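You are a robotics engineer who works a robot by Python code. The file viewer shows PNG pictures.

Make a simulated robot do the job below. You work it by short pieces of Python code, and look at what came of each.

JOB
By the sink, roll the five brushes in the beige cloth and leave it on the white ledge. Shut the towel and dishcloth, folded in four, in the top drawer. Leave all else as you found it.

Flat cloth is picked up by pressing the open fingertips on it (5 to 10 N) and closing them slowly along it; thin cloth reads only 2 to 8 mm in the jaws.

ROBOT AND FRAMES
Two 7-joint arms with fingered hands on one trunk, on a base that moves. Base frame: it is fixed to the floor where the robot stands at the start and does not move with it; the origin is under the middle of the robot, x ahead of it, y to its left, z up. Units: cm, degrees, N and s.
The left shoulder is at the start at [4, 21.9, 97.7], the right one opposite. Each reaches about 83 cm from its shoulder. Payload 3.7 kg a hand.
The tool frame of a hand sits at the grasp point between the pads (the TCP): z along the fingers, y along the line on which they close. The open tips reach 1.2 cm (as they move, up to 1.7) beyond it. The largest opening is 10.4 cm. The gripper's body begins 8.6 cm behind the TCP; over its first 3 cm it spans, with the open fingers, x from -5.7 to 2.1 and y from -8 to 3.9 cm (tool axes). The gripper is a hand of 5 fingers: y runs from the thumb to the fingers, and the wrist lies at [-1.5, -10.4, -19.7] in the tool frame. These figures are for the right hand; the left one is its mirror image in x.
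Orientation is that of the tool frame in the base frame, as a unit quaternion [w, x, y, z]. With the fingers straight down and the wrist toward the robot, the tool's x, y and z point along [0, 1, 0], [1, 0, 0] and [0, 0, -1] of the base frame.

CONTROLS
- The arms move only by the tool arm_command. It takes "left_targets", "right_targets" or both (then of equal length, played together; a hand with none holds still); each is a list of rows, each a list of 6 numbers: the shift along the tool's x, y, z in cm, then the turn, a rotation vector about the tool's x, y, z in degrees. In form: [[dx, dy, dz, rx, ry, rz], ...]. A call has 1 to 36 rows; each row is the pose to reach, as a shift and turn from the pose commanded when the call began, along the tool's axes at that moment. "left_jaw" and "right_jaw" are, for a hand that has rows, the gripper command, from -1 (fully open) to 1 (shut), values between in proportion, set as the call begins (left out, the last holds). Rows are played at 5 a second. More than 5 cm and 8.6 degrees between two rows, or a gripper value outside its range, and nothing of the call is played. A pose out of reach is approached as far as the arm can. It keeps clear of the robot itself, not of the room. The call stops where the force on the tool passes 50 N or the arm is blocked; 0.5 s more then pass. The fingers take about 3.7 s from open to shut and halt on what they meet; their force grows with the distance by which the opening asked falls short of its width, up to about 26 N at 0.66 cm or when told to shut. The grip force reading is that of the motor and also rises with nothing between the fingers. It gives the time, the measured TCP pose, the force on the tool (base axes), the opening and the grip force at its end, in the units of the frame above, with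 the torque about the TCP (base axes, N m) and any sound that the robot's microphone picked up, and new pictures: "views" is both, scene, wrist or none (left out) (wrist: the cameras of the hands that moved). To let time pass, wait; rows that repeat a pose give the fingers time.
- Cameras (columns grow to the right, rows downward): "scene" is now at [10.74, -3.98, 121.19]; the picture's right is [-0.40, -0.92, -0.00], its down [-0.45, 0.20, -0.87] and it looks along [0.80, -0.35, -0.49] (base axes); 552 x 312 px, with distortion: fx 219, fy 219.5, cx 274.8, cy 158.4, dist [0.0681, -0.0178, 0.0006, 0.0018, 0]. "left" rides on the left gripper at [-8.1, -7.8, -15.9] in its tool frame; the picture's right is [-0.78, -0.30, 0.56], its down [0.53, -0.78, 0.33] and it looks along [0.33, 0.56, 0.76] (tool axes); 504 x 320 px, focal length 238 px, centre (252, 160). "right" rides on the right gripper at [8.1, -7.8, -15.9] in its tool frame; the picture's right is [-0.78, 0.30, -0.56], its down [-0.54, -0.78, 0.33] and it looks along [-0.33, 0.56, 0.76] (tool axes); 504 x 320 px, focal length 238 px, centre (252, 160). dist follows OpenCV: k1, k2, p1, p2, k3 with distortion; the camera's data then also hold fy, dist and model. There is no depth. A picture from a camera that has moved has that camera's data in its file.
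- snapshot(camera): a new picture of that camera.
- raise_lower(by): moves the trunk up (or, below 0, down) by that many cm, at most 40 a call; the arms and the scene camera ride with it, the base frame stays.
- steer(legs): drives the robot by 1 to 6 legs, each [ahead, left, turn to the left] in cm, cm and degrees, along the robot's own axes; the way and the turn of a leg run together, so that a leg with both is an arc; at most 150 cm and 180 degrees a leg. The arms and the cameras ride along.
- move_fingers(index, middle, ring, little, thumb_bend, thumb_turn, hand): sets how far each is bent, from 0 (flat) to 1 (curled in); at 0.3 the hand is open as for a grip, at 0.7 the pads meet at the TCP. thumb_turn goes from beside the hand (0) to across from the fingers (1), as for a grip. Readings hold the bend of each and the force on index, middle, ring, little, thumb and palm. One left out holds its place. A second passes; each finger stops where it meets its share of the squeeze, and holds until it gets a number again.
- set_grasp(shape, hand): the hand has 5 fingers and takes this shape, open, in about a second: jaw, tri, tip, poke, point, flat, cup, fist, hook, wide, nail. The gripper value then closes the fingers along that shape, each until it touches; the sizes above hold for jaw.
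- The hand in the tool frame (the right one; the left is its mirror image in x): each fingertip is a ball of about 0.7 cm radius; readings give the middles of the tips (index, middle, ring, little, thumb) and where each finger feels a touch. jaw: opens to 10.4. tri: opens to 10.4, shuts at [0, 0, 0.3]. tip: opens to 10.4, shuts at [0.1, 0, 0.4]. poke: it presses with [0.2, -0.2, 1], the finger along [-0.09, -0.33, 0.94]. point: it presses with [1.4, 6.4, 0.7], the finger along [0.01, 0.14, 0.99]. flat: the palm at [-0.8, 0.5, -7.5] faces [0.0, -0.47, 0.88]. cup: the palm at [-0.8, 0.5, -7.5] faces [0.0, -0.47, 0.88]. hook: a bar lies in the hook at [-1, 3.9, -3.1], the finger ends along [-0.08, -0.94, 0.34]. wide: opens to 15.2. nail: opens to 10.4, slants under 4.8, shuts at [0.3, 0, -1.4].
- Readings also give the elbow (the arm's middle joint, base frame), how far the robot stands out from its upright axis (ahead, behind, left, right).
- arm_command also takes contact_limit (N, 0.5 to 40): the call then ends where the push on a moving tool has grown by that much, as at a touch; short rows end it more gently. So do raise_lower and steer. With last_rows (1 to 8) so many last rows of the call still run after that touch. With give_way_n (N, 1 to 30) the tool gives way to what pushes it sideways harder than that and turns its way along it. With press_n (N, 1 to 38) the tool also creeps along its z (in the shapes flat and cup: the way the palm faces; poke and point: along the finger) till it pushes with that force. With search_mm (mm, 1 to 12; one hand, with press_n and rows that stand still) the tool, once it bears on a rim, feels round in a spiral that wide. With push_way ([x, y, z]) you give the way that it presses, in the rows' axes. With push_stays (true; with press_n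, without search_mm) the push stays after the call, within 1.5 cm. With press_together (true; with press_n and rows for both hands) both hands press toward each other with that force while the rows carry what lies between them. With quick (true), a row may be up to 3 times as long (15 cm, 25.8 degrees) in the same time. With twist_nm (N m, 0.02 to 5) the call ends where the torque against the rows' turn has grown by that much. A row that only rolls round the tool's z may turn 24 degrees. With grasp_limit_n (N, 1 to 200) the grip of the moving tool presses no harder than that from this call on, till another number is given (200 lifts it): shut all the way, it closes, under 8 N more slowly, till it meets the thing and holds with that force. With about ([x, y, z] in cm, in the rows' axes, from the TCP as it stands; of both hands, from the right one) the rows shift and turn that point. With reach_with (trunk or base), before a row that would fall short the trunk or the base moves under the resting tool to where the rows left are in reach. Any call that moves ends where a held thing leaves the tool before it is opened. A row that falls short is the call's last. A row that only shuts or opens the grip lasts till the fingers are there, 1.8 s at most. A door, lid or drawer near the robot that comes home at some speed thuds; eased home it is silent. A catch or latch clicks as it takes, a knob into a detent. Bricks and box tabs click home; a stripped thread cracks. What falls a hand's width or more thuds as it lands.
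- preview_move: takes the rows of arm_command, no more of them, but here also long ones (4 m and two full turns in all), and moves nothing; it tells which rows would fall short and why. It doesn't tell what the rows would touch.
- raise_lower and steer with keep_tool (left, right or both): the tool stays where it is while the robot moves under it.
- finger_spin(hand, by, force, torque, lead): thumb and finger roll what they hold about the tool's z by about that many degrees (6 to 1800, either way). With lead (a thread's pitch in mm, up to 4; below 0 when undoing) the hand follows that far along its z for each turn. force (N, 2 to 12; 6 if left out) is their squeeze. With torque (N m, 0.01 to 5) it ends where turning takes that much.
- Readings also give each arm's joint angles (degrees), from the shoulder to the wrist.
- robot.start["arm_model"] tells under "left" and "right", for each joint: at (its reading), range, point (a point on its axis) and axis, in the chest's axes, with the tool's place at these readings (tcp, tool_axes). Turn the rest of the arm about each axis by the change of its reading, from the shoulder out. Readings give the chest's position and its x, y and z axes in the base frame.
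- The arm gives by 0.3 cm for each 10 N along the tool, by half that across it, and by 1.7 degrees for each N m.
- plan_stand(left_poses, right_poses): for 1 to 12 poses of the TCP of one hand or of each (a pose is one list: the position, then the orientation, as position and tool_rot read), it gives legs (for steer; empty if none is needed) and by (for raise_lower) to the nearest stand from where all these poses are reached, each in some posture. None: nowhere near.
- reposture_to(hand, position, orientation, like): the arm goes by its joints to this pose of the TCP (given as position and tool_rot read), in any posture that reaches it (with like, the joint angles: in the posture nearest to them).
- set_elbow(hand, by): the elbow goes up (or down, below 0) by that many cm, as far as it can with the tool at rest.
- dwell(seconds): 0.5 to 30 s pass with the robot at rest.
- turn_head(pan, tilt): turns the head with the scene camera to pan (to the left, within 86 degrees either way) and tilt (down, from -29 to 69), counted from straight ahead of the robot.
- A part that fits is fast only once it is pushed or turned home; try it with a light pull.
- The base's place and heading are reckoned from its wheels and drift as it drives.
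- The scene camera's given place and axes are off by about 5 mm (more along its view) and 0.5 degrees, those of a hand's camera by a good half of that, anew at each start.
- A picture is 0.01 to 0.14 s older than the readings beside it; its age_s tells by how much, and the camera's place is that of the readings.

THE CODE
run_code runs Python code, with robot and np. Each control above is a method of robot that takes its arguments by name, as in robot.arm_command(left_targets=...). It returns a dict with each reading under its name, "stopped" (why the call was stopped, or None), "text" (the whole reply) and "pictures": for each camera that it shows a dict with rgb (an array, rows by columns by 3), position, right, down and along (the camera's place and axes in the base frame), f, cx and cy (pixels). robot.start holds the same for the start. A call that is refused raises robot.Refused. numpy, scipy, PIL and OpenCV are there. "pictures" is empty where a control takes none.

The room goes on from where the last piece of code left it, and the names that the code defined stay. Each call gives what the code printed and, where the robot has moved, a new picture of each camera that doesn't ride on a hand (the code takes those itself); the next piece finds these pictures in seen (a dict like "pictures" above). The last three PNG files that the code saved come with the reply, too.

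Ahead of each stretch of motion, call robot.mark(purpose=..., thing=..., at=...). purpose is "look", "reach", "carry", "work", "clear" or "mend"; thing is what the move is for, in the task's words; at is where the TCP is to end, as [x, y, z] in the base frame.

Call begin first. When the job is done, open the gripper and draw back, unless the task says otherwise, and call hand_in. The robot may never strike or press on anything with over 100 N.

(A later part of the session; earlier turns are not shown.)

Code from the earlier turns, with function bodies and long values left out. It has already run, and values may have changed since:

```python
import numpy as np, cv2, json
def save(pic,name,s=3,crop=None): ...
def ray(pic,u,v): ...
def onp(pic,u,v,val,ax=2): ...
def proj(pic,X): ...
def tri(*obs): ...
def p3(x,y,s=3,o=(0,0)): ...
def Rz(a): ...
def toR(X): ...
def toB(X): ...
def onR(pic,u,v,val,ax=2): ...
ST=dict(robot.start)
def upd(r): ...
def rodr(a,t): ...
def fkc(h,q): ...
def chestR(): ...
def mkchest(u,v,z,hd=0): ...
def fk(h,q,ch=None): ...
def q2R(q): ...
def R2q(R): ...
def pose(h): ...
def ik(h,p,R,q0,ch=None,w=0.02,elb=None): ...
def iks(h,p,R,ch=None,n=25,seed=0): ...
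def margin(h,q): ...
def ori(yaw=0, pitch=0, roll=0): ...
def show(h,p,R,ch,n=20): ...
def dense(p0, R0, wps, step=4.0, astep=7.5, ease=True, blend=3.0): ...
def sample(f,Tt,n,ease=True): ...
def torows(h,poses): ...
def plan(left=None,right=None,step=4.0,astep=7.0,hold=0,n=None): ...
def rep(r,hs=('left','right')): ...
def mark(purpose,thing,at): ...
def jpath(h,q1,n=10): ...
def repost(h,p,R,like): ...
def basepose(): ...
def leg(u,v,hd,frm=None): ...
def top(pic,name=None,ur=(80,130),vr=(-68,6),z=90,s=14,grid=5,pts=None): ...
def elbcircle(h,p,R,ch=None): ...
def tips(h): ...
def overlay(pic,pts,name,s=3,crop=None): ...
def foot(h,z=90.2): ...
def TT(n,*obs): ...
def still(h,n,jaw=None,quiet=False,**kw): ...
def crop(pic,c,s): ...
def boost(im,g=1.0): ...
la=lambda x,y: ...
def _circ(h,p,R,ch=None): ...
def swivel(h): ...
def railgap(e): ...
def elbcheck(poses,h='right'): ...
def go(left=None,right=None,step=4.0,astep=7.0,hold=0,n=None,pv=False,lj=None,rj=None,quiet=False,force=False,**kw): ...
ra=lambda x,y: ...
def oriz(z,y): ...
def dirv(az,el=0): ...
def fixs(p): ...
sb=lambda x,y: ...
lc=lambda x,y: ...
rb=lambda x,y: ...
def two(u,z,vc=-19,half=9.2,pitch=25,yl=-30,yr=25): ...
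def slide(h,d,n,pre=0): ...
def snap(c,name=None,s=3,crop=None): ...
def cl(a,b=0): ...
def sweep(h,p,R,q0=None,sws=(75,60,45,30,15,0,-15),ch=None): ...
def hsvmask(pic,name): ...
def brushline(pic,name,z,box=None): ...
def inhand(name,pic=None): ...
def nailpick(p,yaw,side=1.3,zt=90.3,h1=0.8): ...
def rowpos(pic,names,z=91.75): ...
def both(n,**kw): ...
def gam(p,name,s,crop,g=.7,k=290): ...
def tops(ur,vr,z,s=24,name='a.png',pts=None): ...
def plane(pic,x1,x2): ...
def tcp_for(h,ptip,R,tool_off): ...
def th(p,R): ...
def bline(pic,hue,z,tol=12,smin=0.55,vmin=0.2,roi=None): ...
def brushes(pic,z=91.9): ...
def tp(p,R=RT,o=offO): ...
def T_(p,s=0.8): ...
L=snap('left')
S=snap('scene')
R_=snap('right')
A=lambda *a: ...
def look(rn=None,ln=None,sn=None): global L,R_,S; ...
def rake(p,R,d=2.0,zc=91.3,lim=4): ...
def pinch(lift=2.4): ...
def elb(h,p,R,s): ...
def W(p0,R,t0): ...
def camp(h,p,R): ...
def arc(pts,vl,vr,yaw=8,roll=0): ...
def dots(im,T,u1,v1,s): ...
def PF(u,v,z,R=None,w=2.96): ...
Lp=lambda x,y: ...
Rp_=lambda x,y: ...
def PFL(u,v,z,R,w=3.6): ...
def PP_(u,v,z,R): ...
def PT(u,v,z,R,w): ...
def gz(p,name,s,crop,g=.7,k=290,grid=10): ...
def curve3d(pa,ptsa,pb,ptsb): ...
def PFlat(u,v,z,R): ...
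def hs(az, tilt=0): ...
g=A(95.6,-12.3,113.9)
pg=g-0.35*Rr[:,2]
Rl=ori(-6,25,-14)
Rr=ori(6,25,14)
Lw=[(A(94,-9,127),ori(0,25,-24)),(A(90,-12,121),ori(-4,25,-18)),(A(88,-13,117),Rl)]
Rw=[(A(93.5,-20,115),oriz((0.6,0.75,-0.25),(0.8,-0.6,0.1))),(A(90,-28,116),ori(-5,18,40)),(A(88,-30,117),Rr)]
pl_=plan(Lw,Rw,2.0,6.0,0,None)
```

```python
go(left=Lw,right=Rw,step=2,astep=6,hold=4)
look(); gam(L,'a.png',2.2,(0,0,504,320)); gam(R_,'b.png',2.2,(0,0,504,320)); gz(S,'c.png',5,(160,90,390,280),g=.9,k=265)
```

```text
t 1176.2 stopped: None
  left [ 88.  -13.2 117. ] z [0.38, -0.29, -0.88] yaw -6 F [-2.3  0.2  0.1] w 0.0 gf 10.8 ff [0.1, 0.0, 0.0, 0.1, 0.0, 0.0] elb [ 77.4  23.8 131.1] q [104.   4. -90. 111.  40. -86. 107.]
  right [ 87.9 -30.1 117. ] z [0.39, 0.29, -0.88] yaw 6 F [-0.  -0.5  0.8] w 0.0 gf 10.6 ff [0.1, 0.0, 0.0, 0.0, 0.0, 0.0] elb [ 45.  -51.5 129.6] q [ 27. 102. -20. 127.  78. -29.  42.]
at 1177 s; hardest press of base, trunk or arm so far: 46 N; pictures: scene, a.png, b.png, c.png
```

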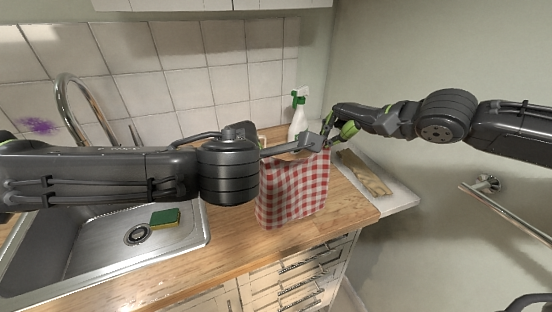

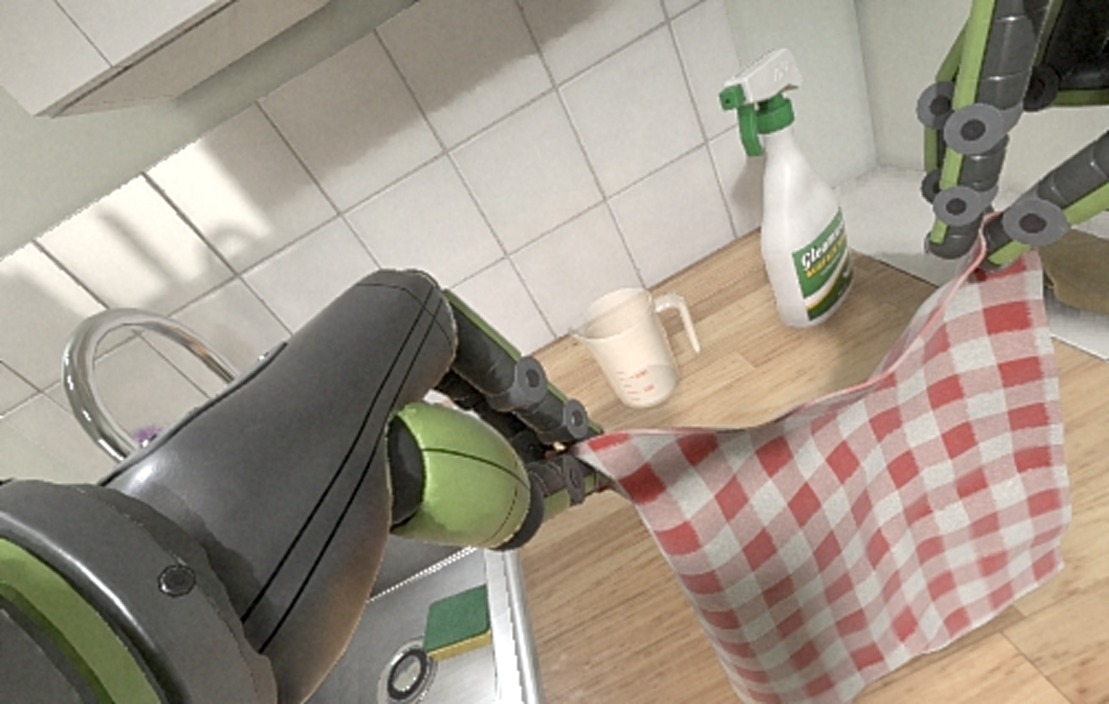

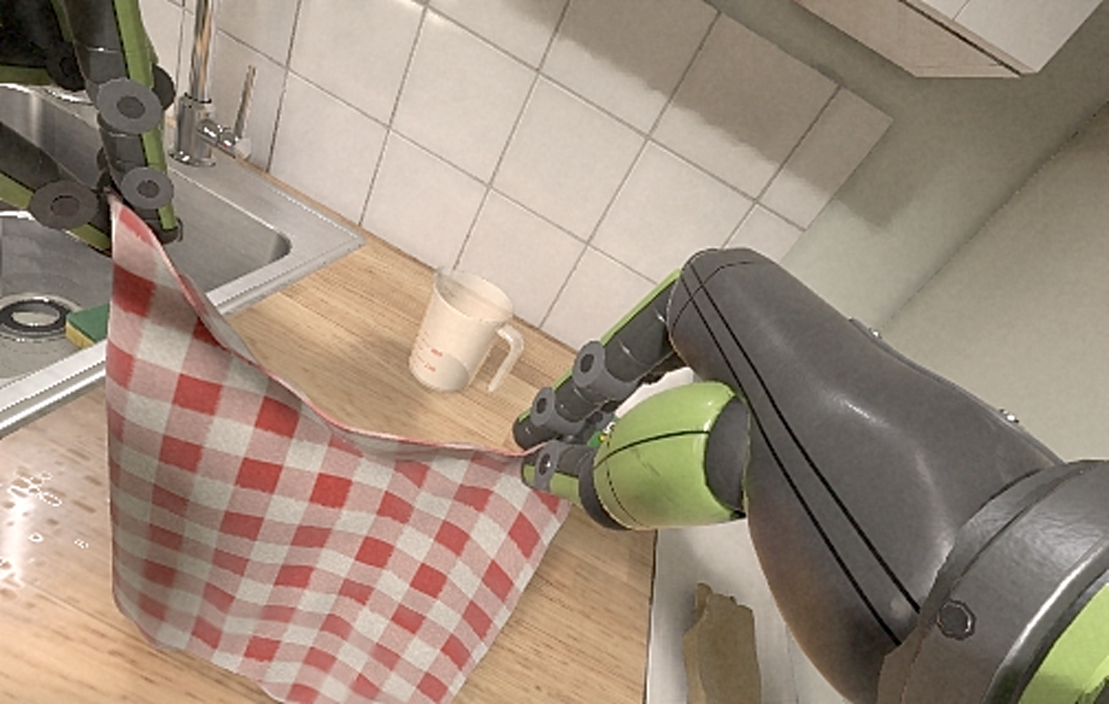

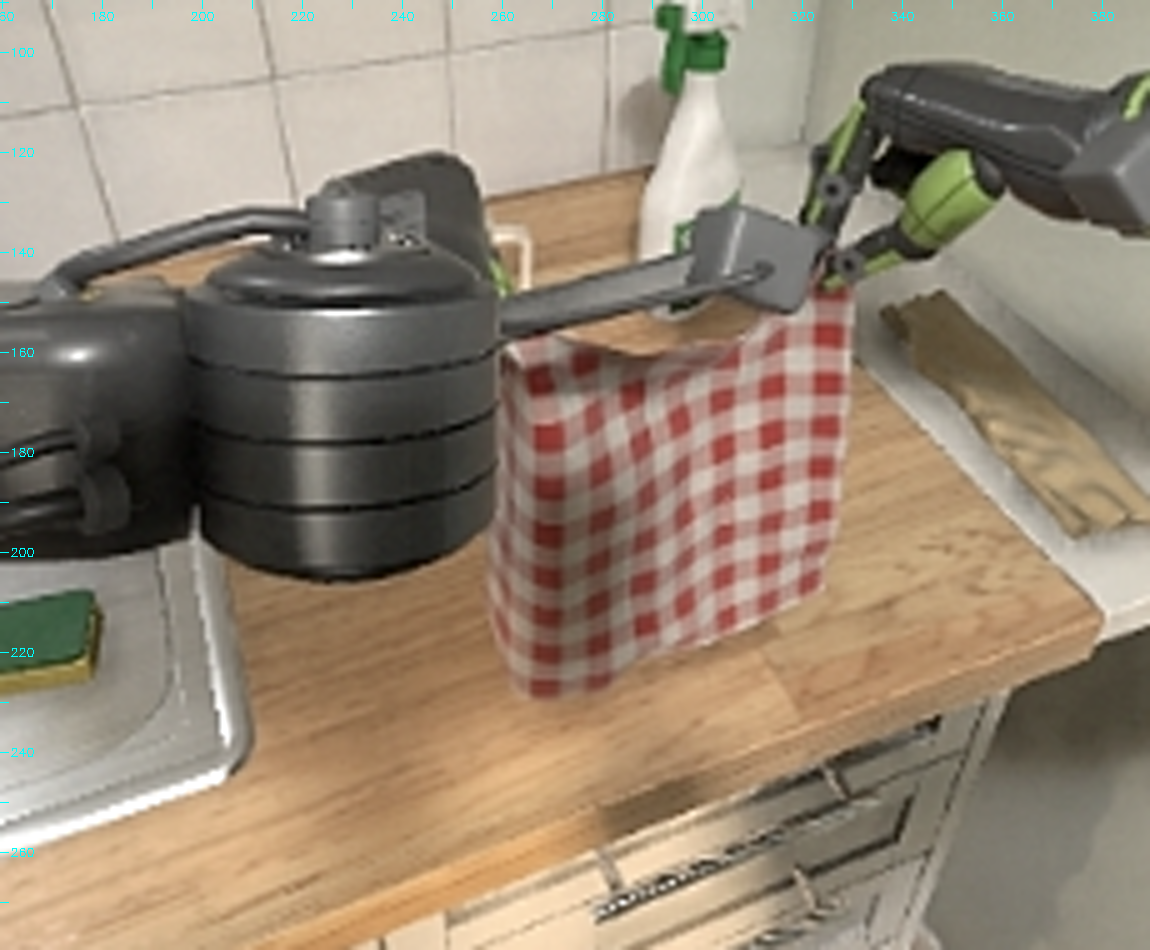

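```python
TT('bottom right',(L,1063/2.2,565/2.2),(S,324.5,208))
TT('top right',(L,1035/2.2,250/2.2),(S,329.5,146))
TT('hem mid',(L,850/2.2,388/2.2),(R_,400/2.2,440/2.2))
r=upd(robot.set_elbow(hand='right',by=-26)); print(toR(A(*ST['right_elbow'])),swivel('right'),r['stopped']) if False else None
```

```text
bottom right [ 87.2 -33.8  92. ] [0.07, 0.07]
top right [ 86.8 -30.9 115.8] [0.17, 0.17]
hem mid [ 89.2 -24.8 111.6] [0.32, 0.32]
at 1182 s; hardest press of base, trunk or arm so far: 46 N; pictures: scene
```

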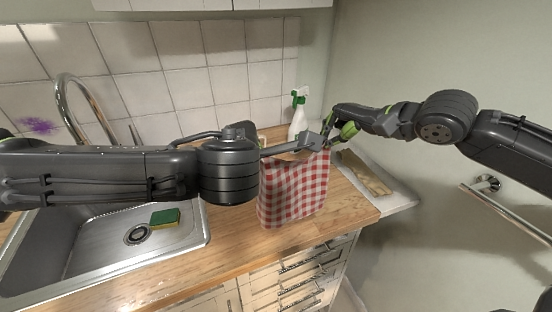

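```python
print(r['stopped']); print(r['text'][-900:]); print(toR(A(*ST['right_elbow'])),swivel('right'),ST['right_joint angles'])
for s in (100,90,80,70,60,50,40,30,20):
    e=elb('right',*pose('right'),s)[0]; print(s,e.round(1),round(railgap(e),1))
```

```text
None
, 0.234]
right_ft_force: [-0.3, -0.4, 0.8]
right_wrist_torque: [0.0, 0.07, 0.04]
right_grip_width: 0.0
right_gripper_force: 10.9
right_shape: tri
right_bend: [0.7, 0.7, 1.0, 1.0, 0.7, 1.0]
right_finger forces: [0.1, 0.0, 0.0, 0.1, 0.1, 0.0]
right_fingertips: [[0.8, 0.25, 0.44], [-0.75, 0.47, 0.49], [-2.5, -0.41, -6.64], [-3.72, -0.51, -7.13], [-0.1, -0.86, 0.38]]
right_joint angles: [142.3, 94.2, -126.1, 127.1, 75.5, -44.4, 37.3]
right_elbow: [38.1, -58.6, 122.0]
right hand out of reach, approached as far as the arm can: row 1
trunk travel left (down, up): [-47.1, 0.1]
robot x, y, heading: [41.98, -5.04, -9.1]
stands out: [49.0, 29.0, 28.0, 61.0]
chest position: [42.29, -5.17, 123.24]
chest axes: [[0.9875, -0.1575, -0.0019], [0.1575, 0.9875, 0.0023], [0.0015, -0.0025, 1.0]]
head pan, tilt: [-21.9, 37.9]
hardest press of base, trunk or arm so far: 46 N
stops so far: 2, the hardest at 85 N
[ 46.5 -52.2 122. ] 79.19338071322936 [142.3, 94.2, -126.1, 127.1, 75.5, -44.4, 37.3]
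100 [ 45.  -51.2 131.3] 7.5
90 [ 45.5 -52.1 126.8] 6.6
80 [ 46.5 -52.3 122.4] 6.4
70 [ 48.  -51.9 118. ] 5.4
60 [ 49.8 -50.8 114. ] 3.2
50 [ 51.9 -49.1 110.3] 3.0
40 [ 54.3 -46.8 107.1] 4.9
30 [ 56.9 -44.  104.6] 8.0
20 [ 59.6 -40.9 102.7] 11.5
at 1182 s; hardest press of base, trunk or arm so far: 46 N; pictures: none, as the robot has not moved
```

```python
r=upd(robot.steer(legs=[[0,4.5,0.4]])); print(r['stopped'],basepose(),pose('left')[0],pose('right')[0])
Rl=ori(-4,25,-10); Rr=ori(6,25,12)
go(left=[(A(88,-7.8,117.5),Rl,0.5)],right=[(A(88,-27.8,117.5),Rr,0.5)],hold=3)
look(); gam(L,'a.png',2.2,(0,0,504,320)); gam(R_,'b.png',2.2,(0,0,504,320)); gz(S,'c.png',5,(160,90,390,280),g=.9,k=265)
```

```text
None (np.float64(42.197676824897336), np.float64(6.001913909872575), np.float64(0.0)) [ 88.1  -8.2 117. ] [ 88.2 -25.1 117.1]
t 1186.9 stopped: None
  left [ 88.1  -8.2 117.5] z [0.4, -0.2, -0.89] yaw -4 F [-2.  -4.1 -0.9] w 0.0 gf 10.6 ff [0.1, 0.1, 0.0, 0.0, 0.0, 0.0] elb [ 76.8  26.8 132.4] q [107.   2. -90. 109.  43. -90. 106.]
  right [ 88.  -28.  117.4] z [0.39, 0.26, -0.89] yaw 6 F [-0.6  3.5  0.9] w 0.0 gf 11.4 ff [0.0, 0.0, 0.1, 0.0, 0.0, 0.0] elb [ 46.1 -47.8 121.2] q [ 142.   96. -123.  125.   79.  -47.   31.]
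at 1187 s; hardest press of base, trunk or arm so far: 46 N; pictures: scene, a.png, b.png, c.png
```

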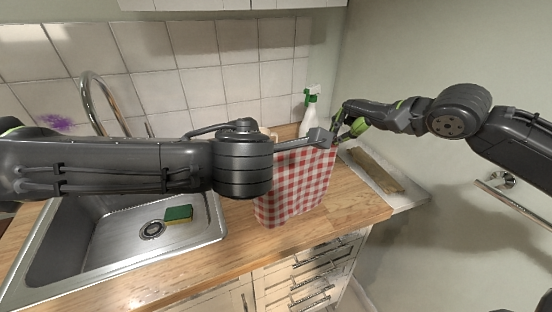

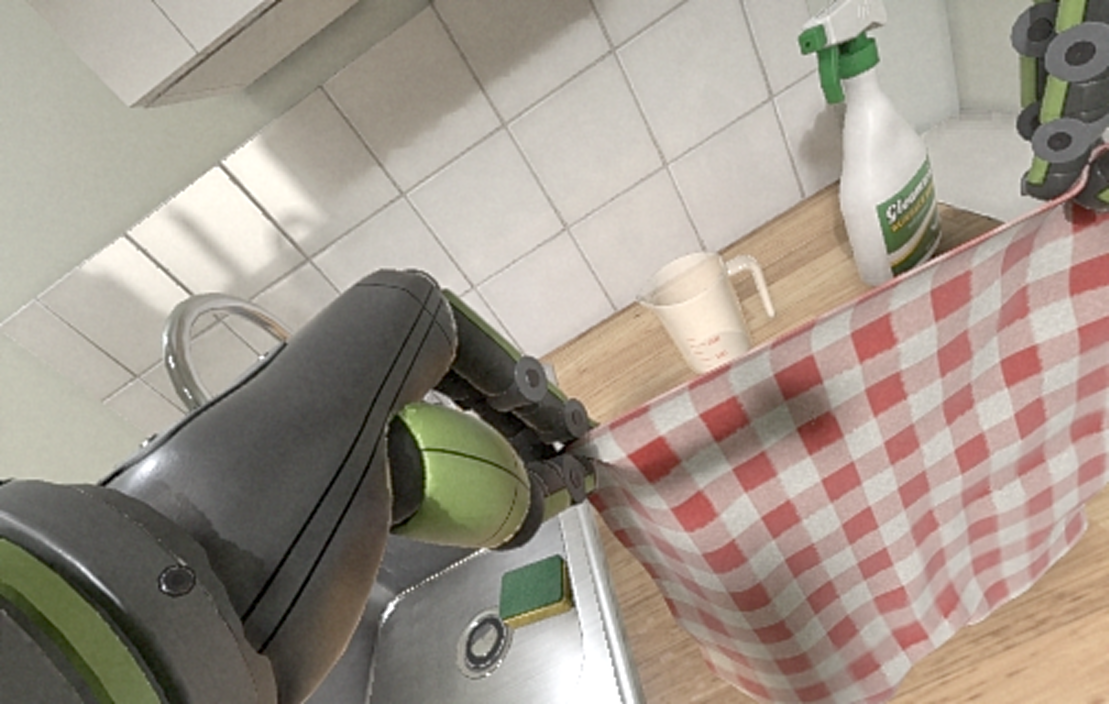

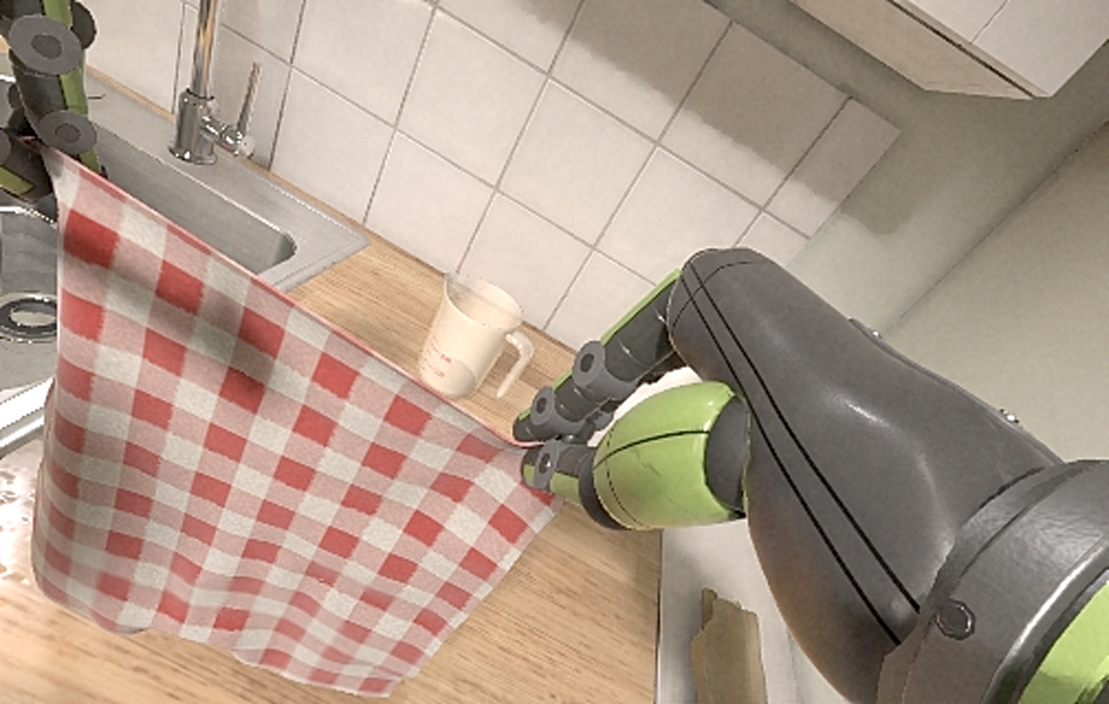

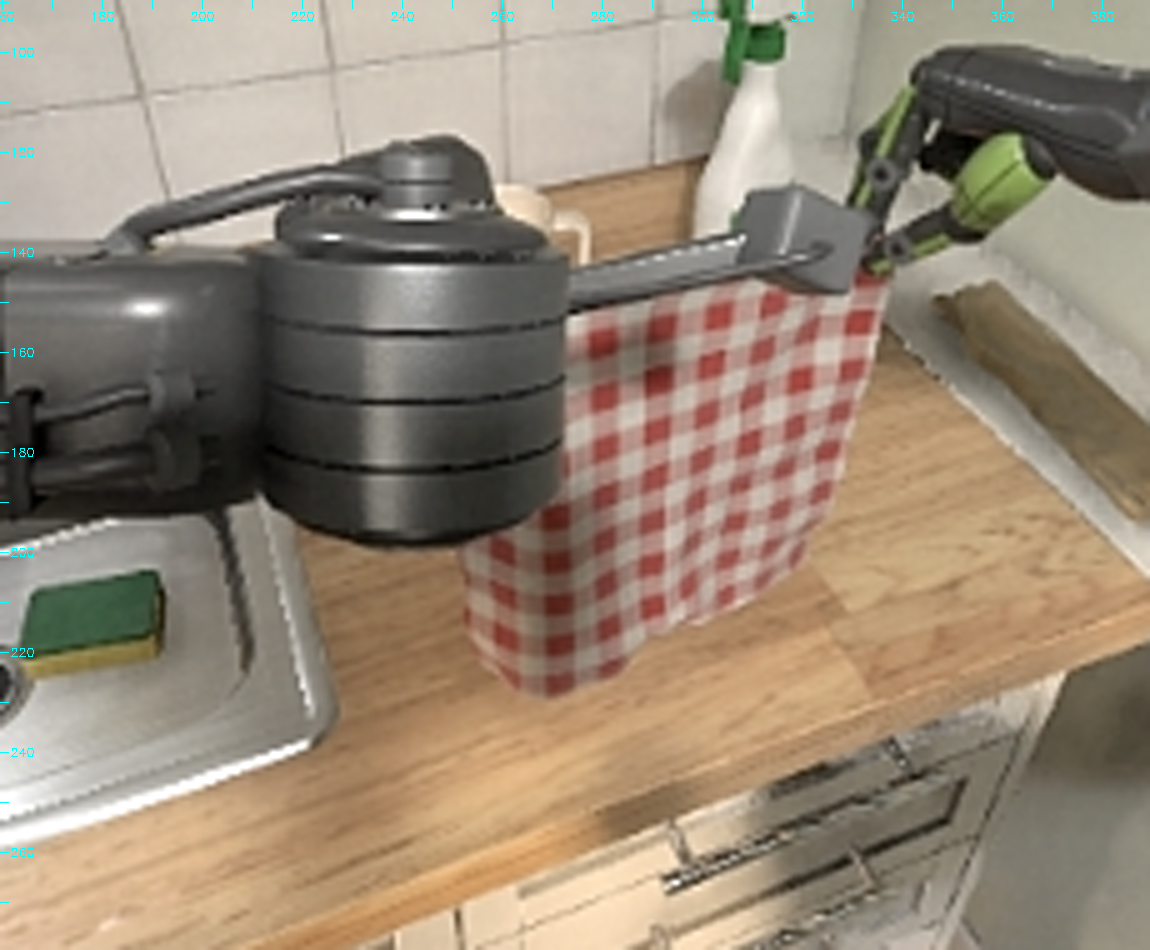

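```python
def two(pts,vl,vr,yl=4,yr=6,rl=-13,rr=12):
    Lw=[];Rw=[]
    for u,z,pt,st in pts:
        Rl=ori(yl,pt,rl); Rr=ori(yr,pt,rr)
        Lw.append((PP_(u,vl,z,Rl),Rl,st)); Rw.append((PP_(u,vr,z,Rr),Rr,st))
    return Lw,Rw
Lw,Rw=two([(79,116.5,22,1.8),(77.8,111,18,1.5),(84,106,14,1.8),(92,103,10,1.8),(100.5,102,8,1.5)],-8.4,-27.5)
mark('work','dishcloth',Rw[-1][0])
go(left=Lw,right=Rw,pv=True)
go(left=Lw,right=Rw,hold=2)
look(); gam(L,'a.png',2.2,(0,0,504,320)); gam(R_,'b.png',2.2,(0,0,504,320)); tops((78,104),(-34,0),91.1,s=16,name='c.png')
```

```text
swivel, rail gap now, with drift: (76, np.float64(7.3), np.float64(7.3))
25 rows: every row is in reach
t 1193.4 stopped: None
  left [100.3  -8.3 102.3] z [0.15, -0.21, -0.97] yaw 4 F [-1.8 -1.8 -0.2] w 0.0 gf 11.0 ff [0.0, 0.0, 0.0, 0.0, 0.0, 0.0] elb [ 78.   24.9 122.2] q [ 88.  -2. -95.  75.  44. -70.  95.]
  right [100.5 -27.8 102.4] z [0.12, 0.22, -0.97] yaw 6 F [-0.3  1.2  0.2] w 0.0 gf 11.5 ff [0.0, 0.0, 0.1, 0.0, 0.0, 0.1] elb [ 61.  -44.  127.2] q [ 109.   65. -122.   92.   91.  -29.   25.]
at 1194 s; hardest press of base, trunk or arm so far: 46 N; pictures: scene, a.png, b.png, c.png
```

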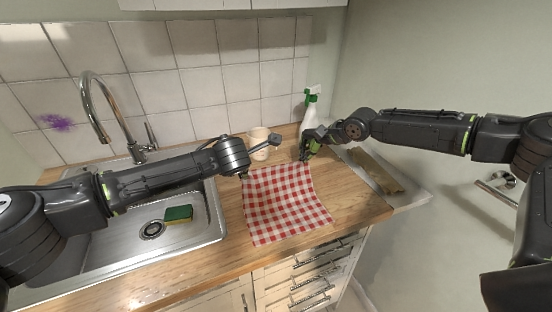

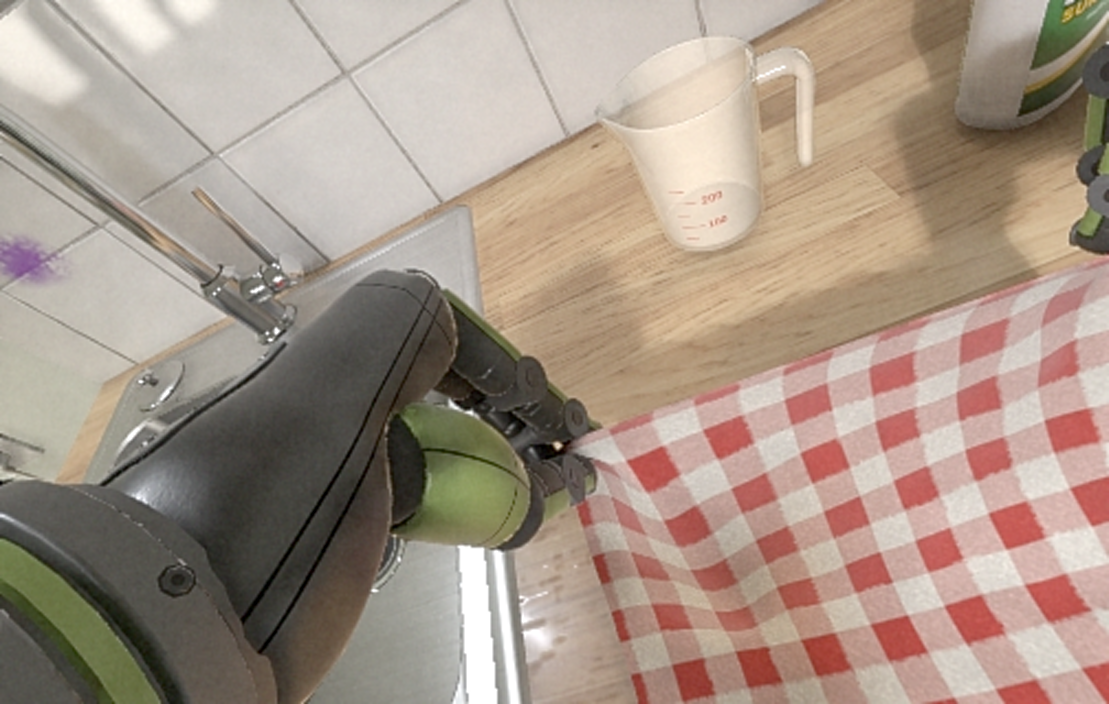

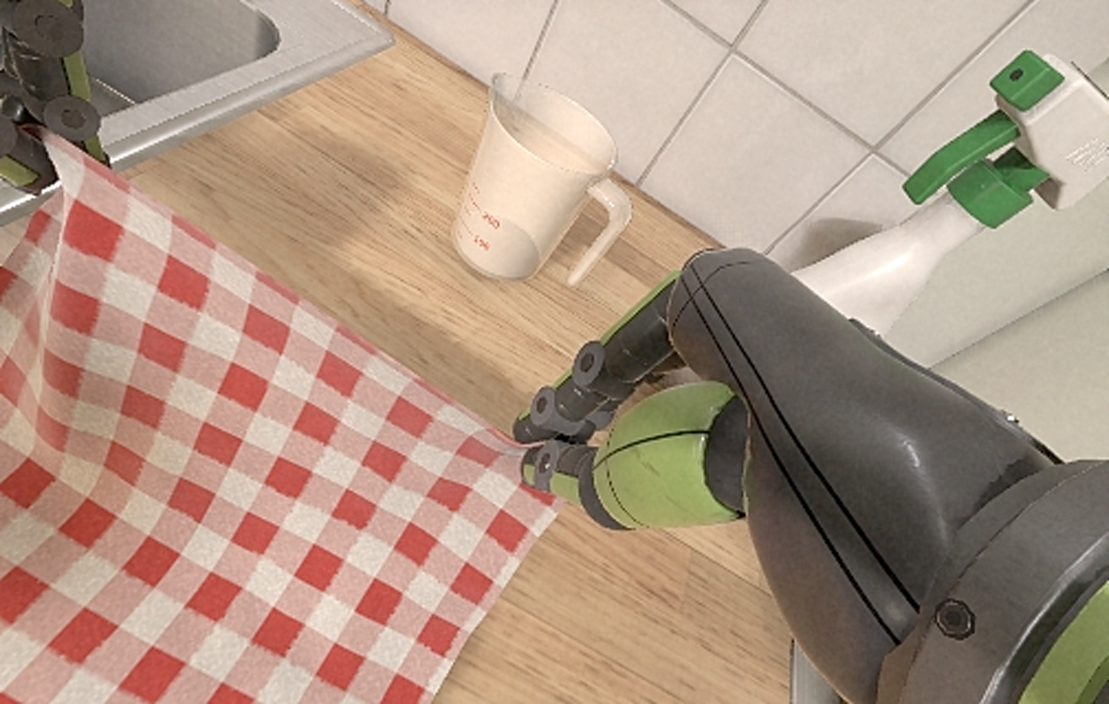

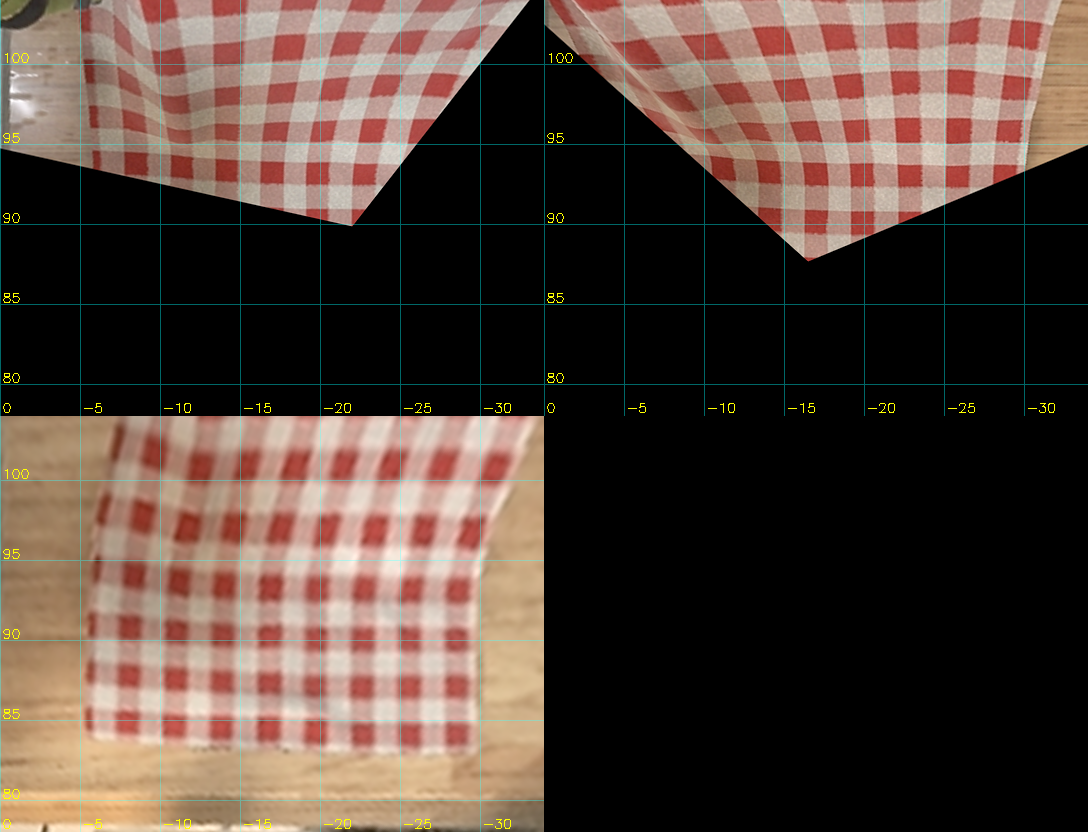

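```python
Lw,Rw=two([(96,101.8,14,1.4),(91,100.3,24,1.4),(87.5,97.2,34,1.2),(85.5,94.3,42,0.9),(84.9,92.9,44,0.6)],-8.3,-27.4,yl=0,yr=4,rl=-12,rr=10)
sk=[0.1,0.25,0.4,0.45,0.45]
Lw=[(p+A(k,0,0),R,s) for (p,R,s),k in zip(Lw,sk)]; Rw=[(p-A(k,0,0),R,s) for (p,R,s),k in zip(Rw,sk)]
mark('work','dishcloth',Rw[-1][0])
go(left=Lw,right=Rw,pv=True)
go(left=Lw,right=Rw,hold=2,astep=5)
look(); gam(L,'a.png',2.2,(0,0,504,320)); gam(R_,'b.png',2.2,(0,0,504,320)); gz(S,'c.png',6,(200,130,380,280),g=.9,k=265)
```

```text
swivel, rail gap now, with drift: (107, np.float64(7.2), np.float64(7.2))
19 rows: every row is in reach
t 1198.8 stopped: None
  left [85.2 -8.2 93.2] z [0.68, -0.21, -0.7] yaw 0 F [-2.5 -1.   0.1] w 0.0 gf 10.9 ff [0.0, 0.1, 0.0, 0.0, 0.0, 0.1] elb [ 73.7  24.3 107.4] q [  61.   -3. -113.  100.  -22. -101.  114.]
  right [ 84.2 -27.5  93.2] z [0.67, 0.22, -0.71] yaw 4 F [-0.3  0.6  1.5] w 0.0 gf 10.7 ff [0.0, 0.1, 0.1, 0.0, 0.0, 0.0] elb [ 49.  -47.6 121.1] q [  69.   87. -124.  120.  -73.  -47.  151.]
at 1199 s; hardest press of base, trunk or arm so far: 46 N; pictures: scene, a.png, b.png, c.png
```

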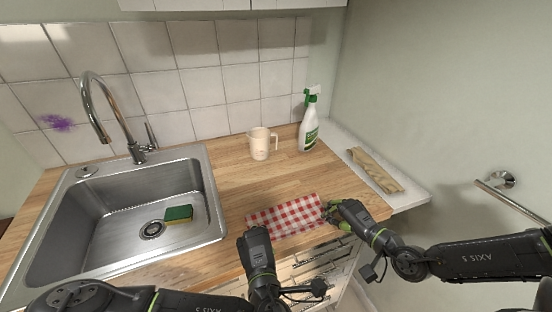

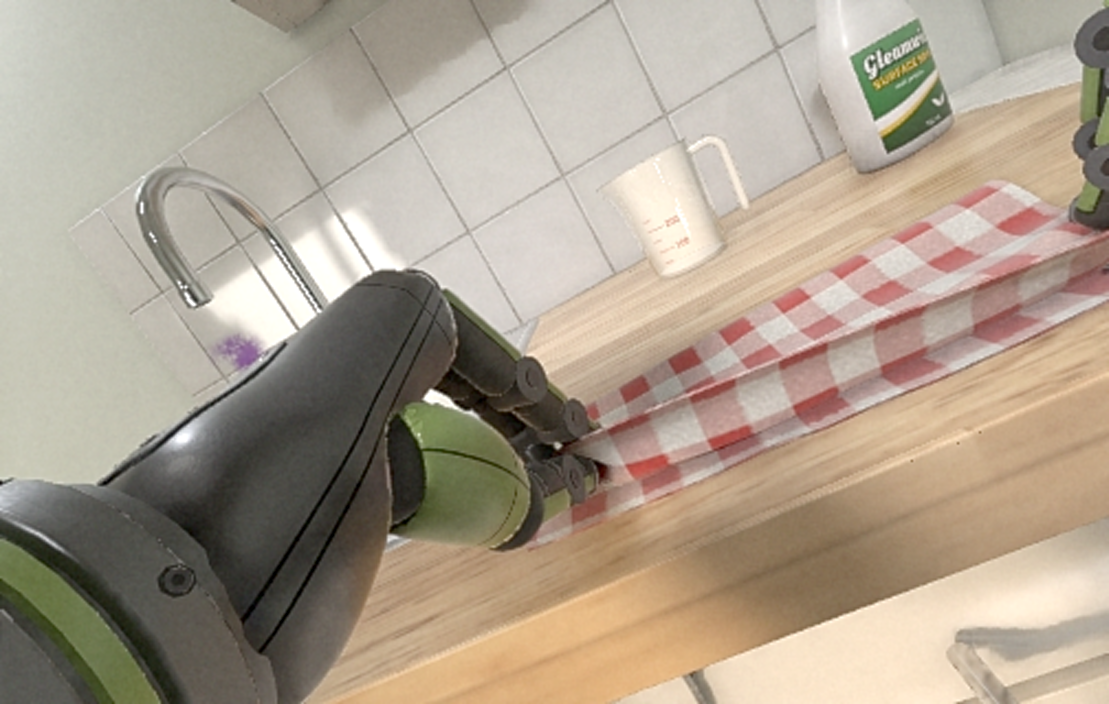

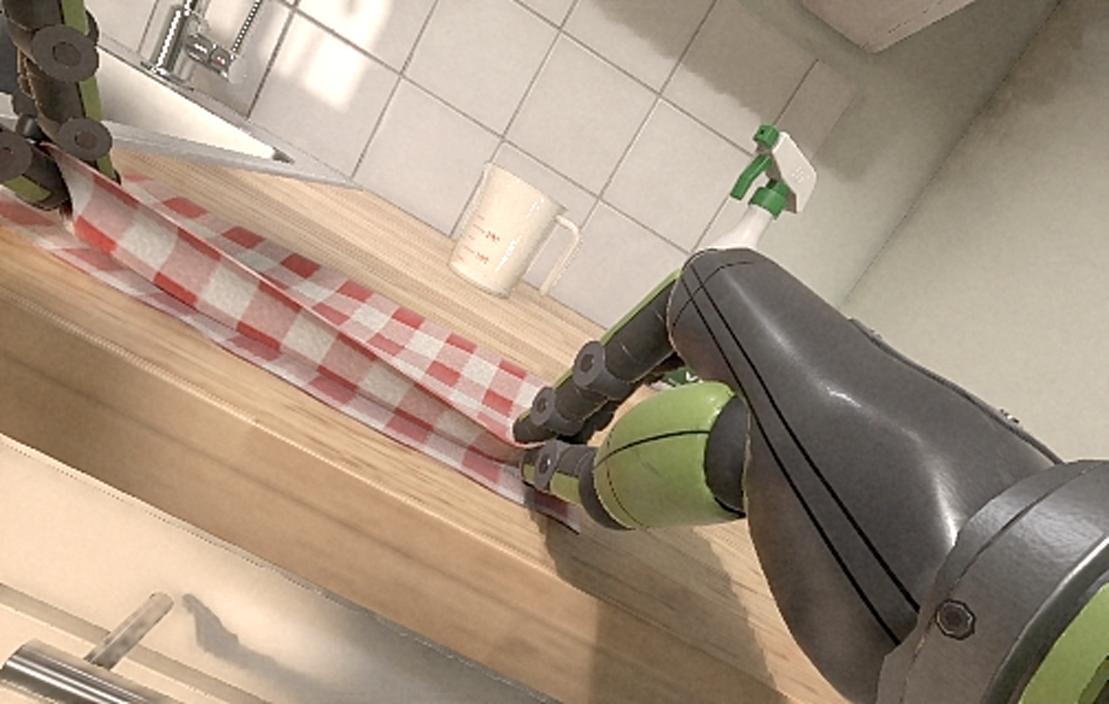

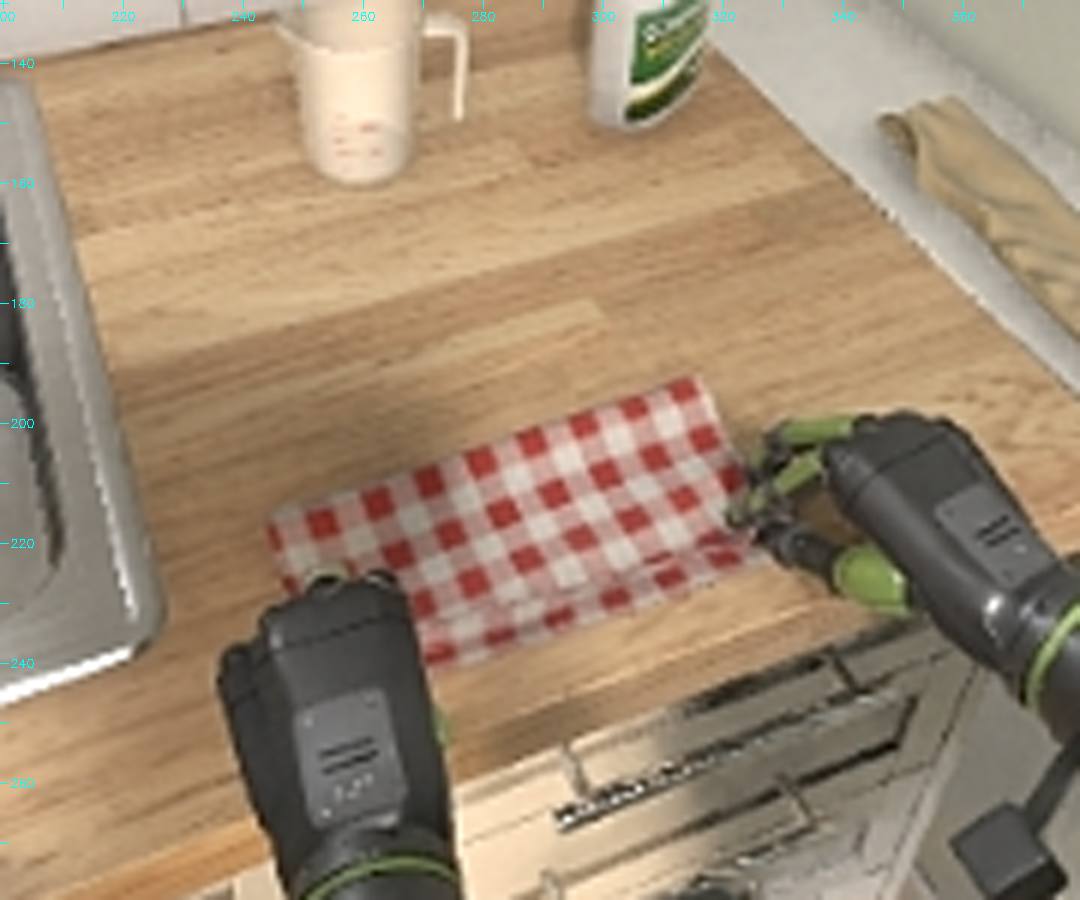

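```python
print('low hem L',[onR(L,x/2.2,y/2.2,91.1).round(1).tolist() for x,y in [(528,547),(700,480),(900,390),(1100,303)]])
print('low hem R',[onR(R_,x/2.2,y/2.2,91.1).round(1).tolist() for x,y in [(5,222),(150,310),(350,415),(578,532)]])
print('fold S',[onR(S,x,y,91.6).round(1).tolist() for x,y in [(244,216),(280,204),(315,192)]])
print('top hem'); curve3d(R_,[(120/2.2,185/2.2),(250/2.2,270/2.2),(380/2.2,355/2.2),(470/2.2,415/2.2)],S,[(268,232),(280,229),(295,225),(310,221),(321,218)])
print('valley',[onR(R_,x/2.2,y/2.2,91.3).round(1).tolist() for x,y in [(100,250),(250,335),(400,408),(500,460)]])
```

```text
low hem L [[83.4, -5.8, 91.1], [82.8, -12.2, 91.1], [82.9, -18.8, 91.1], [82.8, -24.4, 91.1]]
low hem R [[83.8, -8.6, 91.1], [83.0, -13.9, 91.1], [82.9, -20.9, 91.1], [83.0, -29.9, 91.1]]
fold S [[94.0, -5.5, 91.6], [94.2, -17.3, 91.6], [94.5, -30.1, 91.6]]
top hem
(54.54545454545454, 84.09090909090908) [270. 231.] [ 85.  -10.4  93.6] 0.01
(113.63636363636363, 122.72727272727272) [287. 227.] [ 84.8 -15.4  93.2] 0.01
(172.72727272727272, 161.36363636363635) [305. 222.] [ 84.6 -20.6  92.8] 0.0
(213.63636363636363, 188.63636363636363) [316. 219.] [ 84.5 -24.5  92.5] 0.0
valley [[84.8, -10.7, 91.3], [84.3, -16.4, 91.3], [84.8, -22.1, 91.3], [84.8, -26.4, 91.3]]
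at 1199 s; hardest press of base, trunk or arm so far: 46 N; pictures: none, as the robot has not moved
```

```python
Rl=ori(0,44,-12); Rr=ori(4,44,10)
mark('clear','dishcloth',A(82,-27.5,97))
go(left=[(PT(83.6,-8.2,92.25,Rl,1.8),Rl,0.35)],right=[(PT(83.0,-27.5,92.25,Rr,1.8),Rr,0.35)],lj=0.6,rj=0.6,quiet=True)
go(left=[(PT(81.0,-7.8,92.3,Rl,2.2),Rl,0.7),(A(83,-5,98),ori(-10,28,-10),1.3)],right=[(PT(80.6,-27.9,92.3,Rr,2.2),Rr,0.7),(A(83,-27,98),ori(4,28,8),1.3)],hold=1,astep=5)
look(); gam(L,'a.png',2.2,(0,0,504,320)); gam(R_,'b.png',2.2,(0,0,504,320)); tops((78,100),(-34,0),91.3,s=16,name='c.png')
```

```text
t 1202.7 stopped: None
  left [83.  -4.9 97.9] z [0.43, -0.26, -0.87] yaw -10 F [-2.  -0.2 -0.5] w 2.04 gf 0.1 ff [0.0, 0.0, 0.0, 0.0, 0.0, 0.0] elb [ 72.4  31.6 105.6] q [ 56.  10. -90. 120.  -9. -92.  89.]
  right [ 83. -27.  98.] z [0.46, 0.17, -0.87] yaw 4 F [-0.2 -0.4  1. ] w 2.16 gf 0.2 ff [0.0, 0.0, 0.0, 0.0, 0.0, 0.0] elb [ 43.8 -47.7 123.7] q [  70.   98. -104.  133.  -21.  -26.  108.]
at 1203 s; hardest press of base, trunk or arm so far: 46 N; pictures: scene, a.png, b.png, c.png
```

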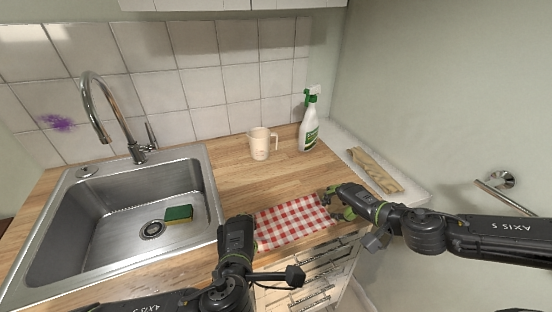

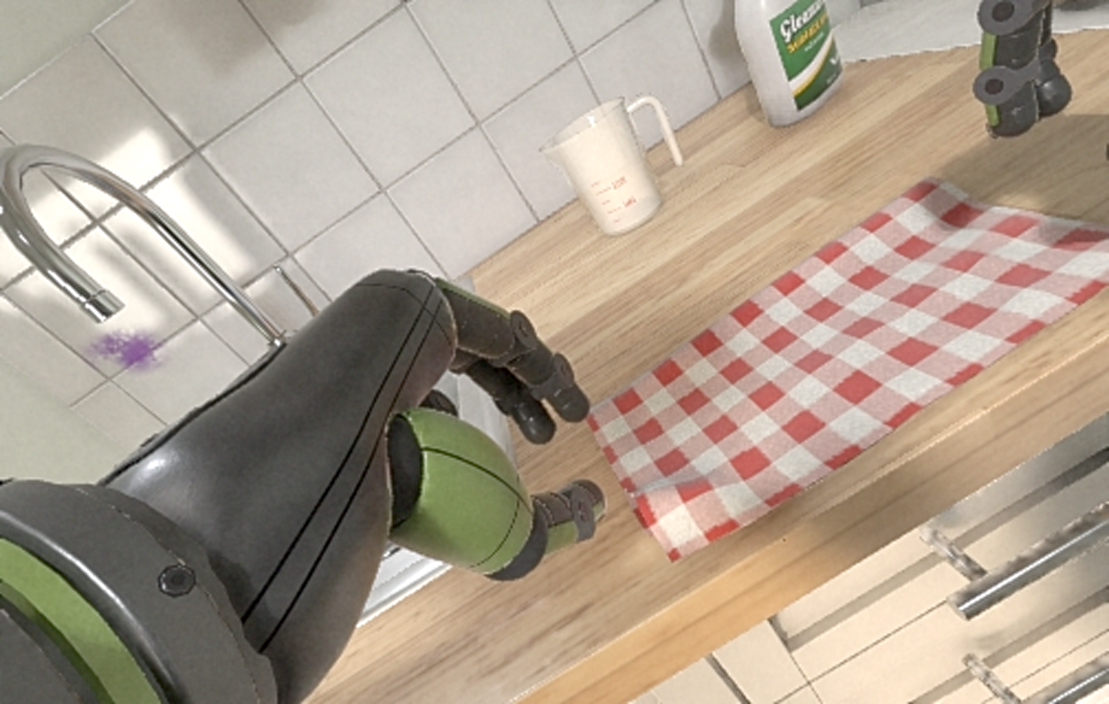

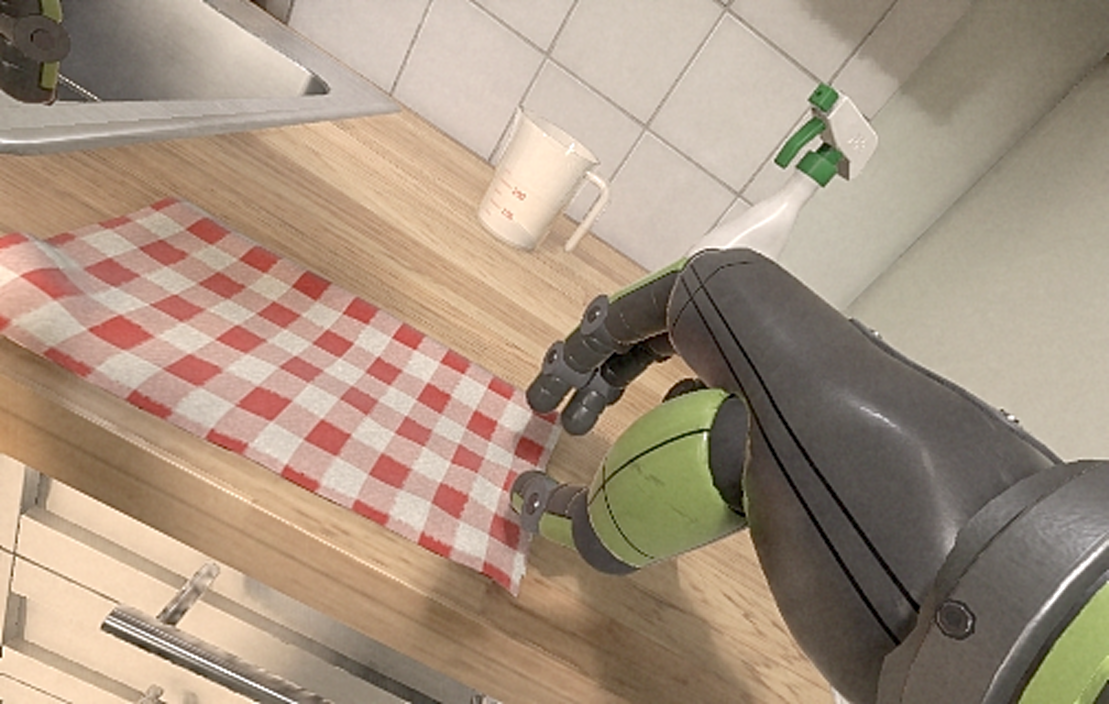

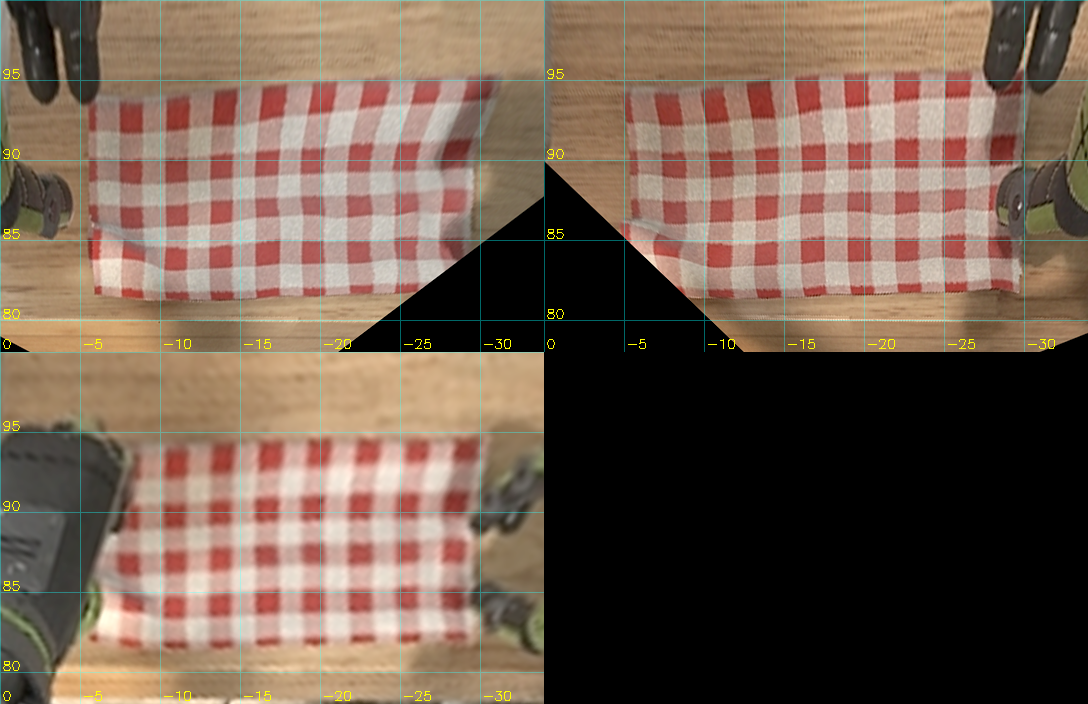

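```python
R0=ori(35,0,0); c0=A(88.0,-17.6,92.0)
mark('reach','dishcloth',c0)
Rlp=ori(-45,25,-8); plp=A(82,9,106)
go(left=[(plp,Rlp,2.0)],right=[(A(86.5,-20,97),ori(25,8,2),1.5),(c0+A(0,0,1.6),R0,1.2)],rj=-0.72,astep=5,quiet=True)
go(right=[(c0+A(0,0,-0.4),R0,0.35)],contact_limit=3)
print(tips('right'))
z=pose('right')[0][2]
W=[(A(91,-18.5,z),ori(15,0,0),1.2),(A(93.5,-21,z),ori(-20,0,0),1.2),(A(94,-26,z),ori(-55,0,0),1.2)]
go(right=W+[(A(93,-41.5,z),ori(-55,0,0))],pv=True)
look(); gam(R_,'b.png',2.2,(0,0,504,320))
```

```text
t 1207.4 stopped: stopped in row 7 (right hand): the force on the tool changed by as much as was asked; the commanded pose now lies on the row's line, as far along as the tool got
  right [ 88.1 -17.5  92.3] z [0.0, -0.0, -1.0] yaw 35 F [-0.2 -0.2  0.9] w 8.9 gf 0.1 ff [0.1, 0.0, 0.1, 0.1, 0.0, 0.0] elb [ 59.8 -44.5 119.2] q [ 73.  68. -92. 114.  64. -41.  20.]
[[ 91.8 -13.8  91.8]
 [ 93.  -15.2  91.8]
 [ 89.  -19.9  97.8]
 [ 89.4 -21.   98.5]
 [ 83.8 -20.5  91.9]]
swivel, rail gap now, with drift: (95, np.float64(11.1), np.float64(11.1))
18 rows: every row is in reach
at 1207 s; hardest press of base, trunk or arm so far: 46 N; pictures: scene, b.png
```

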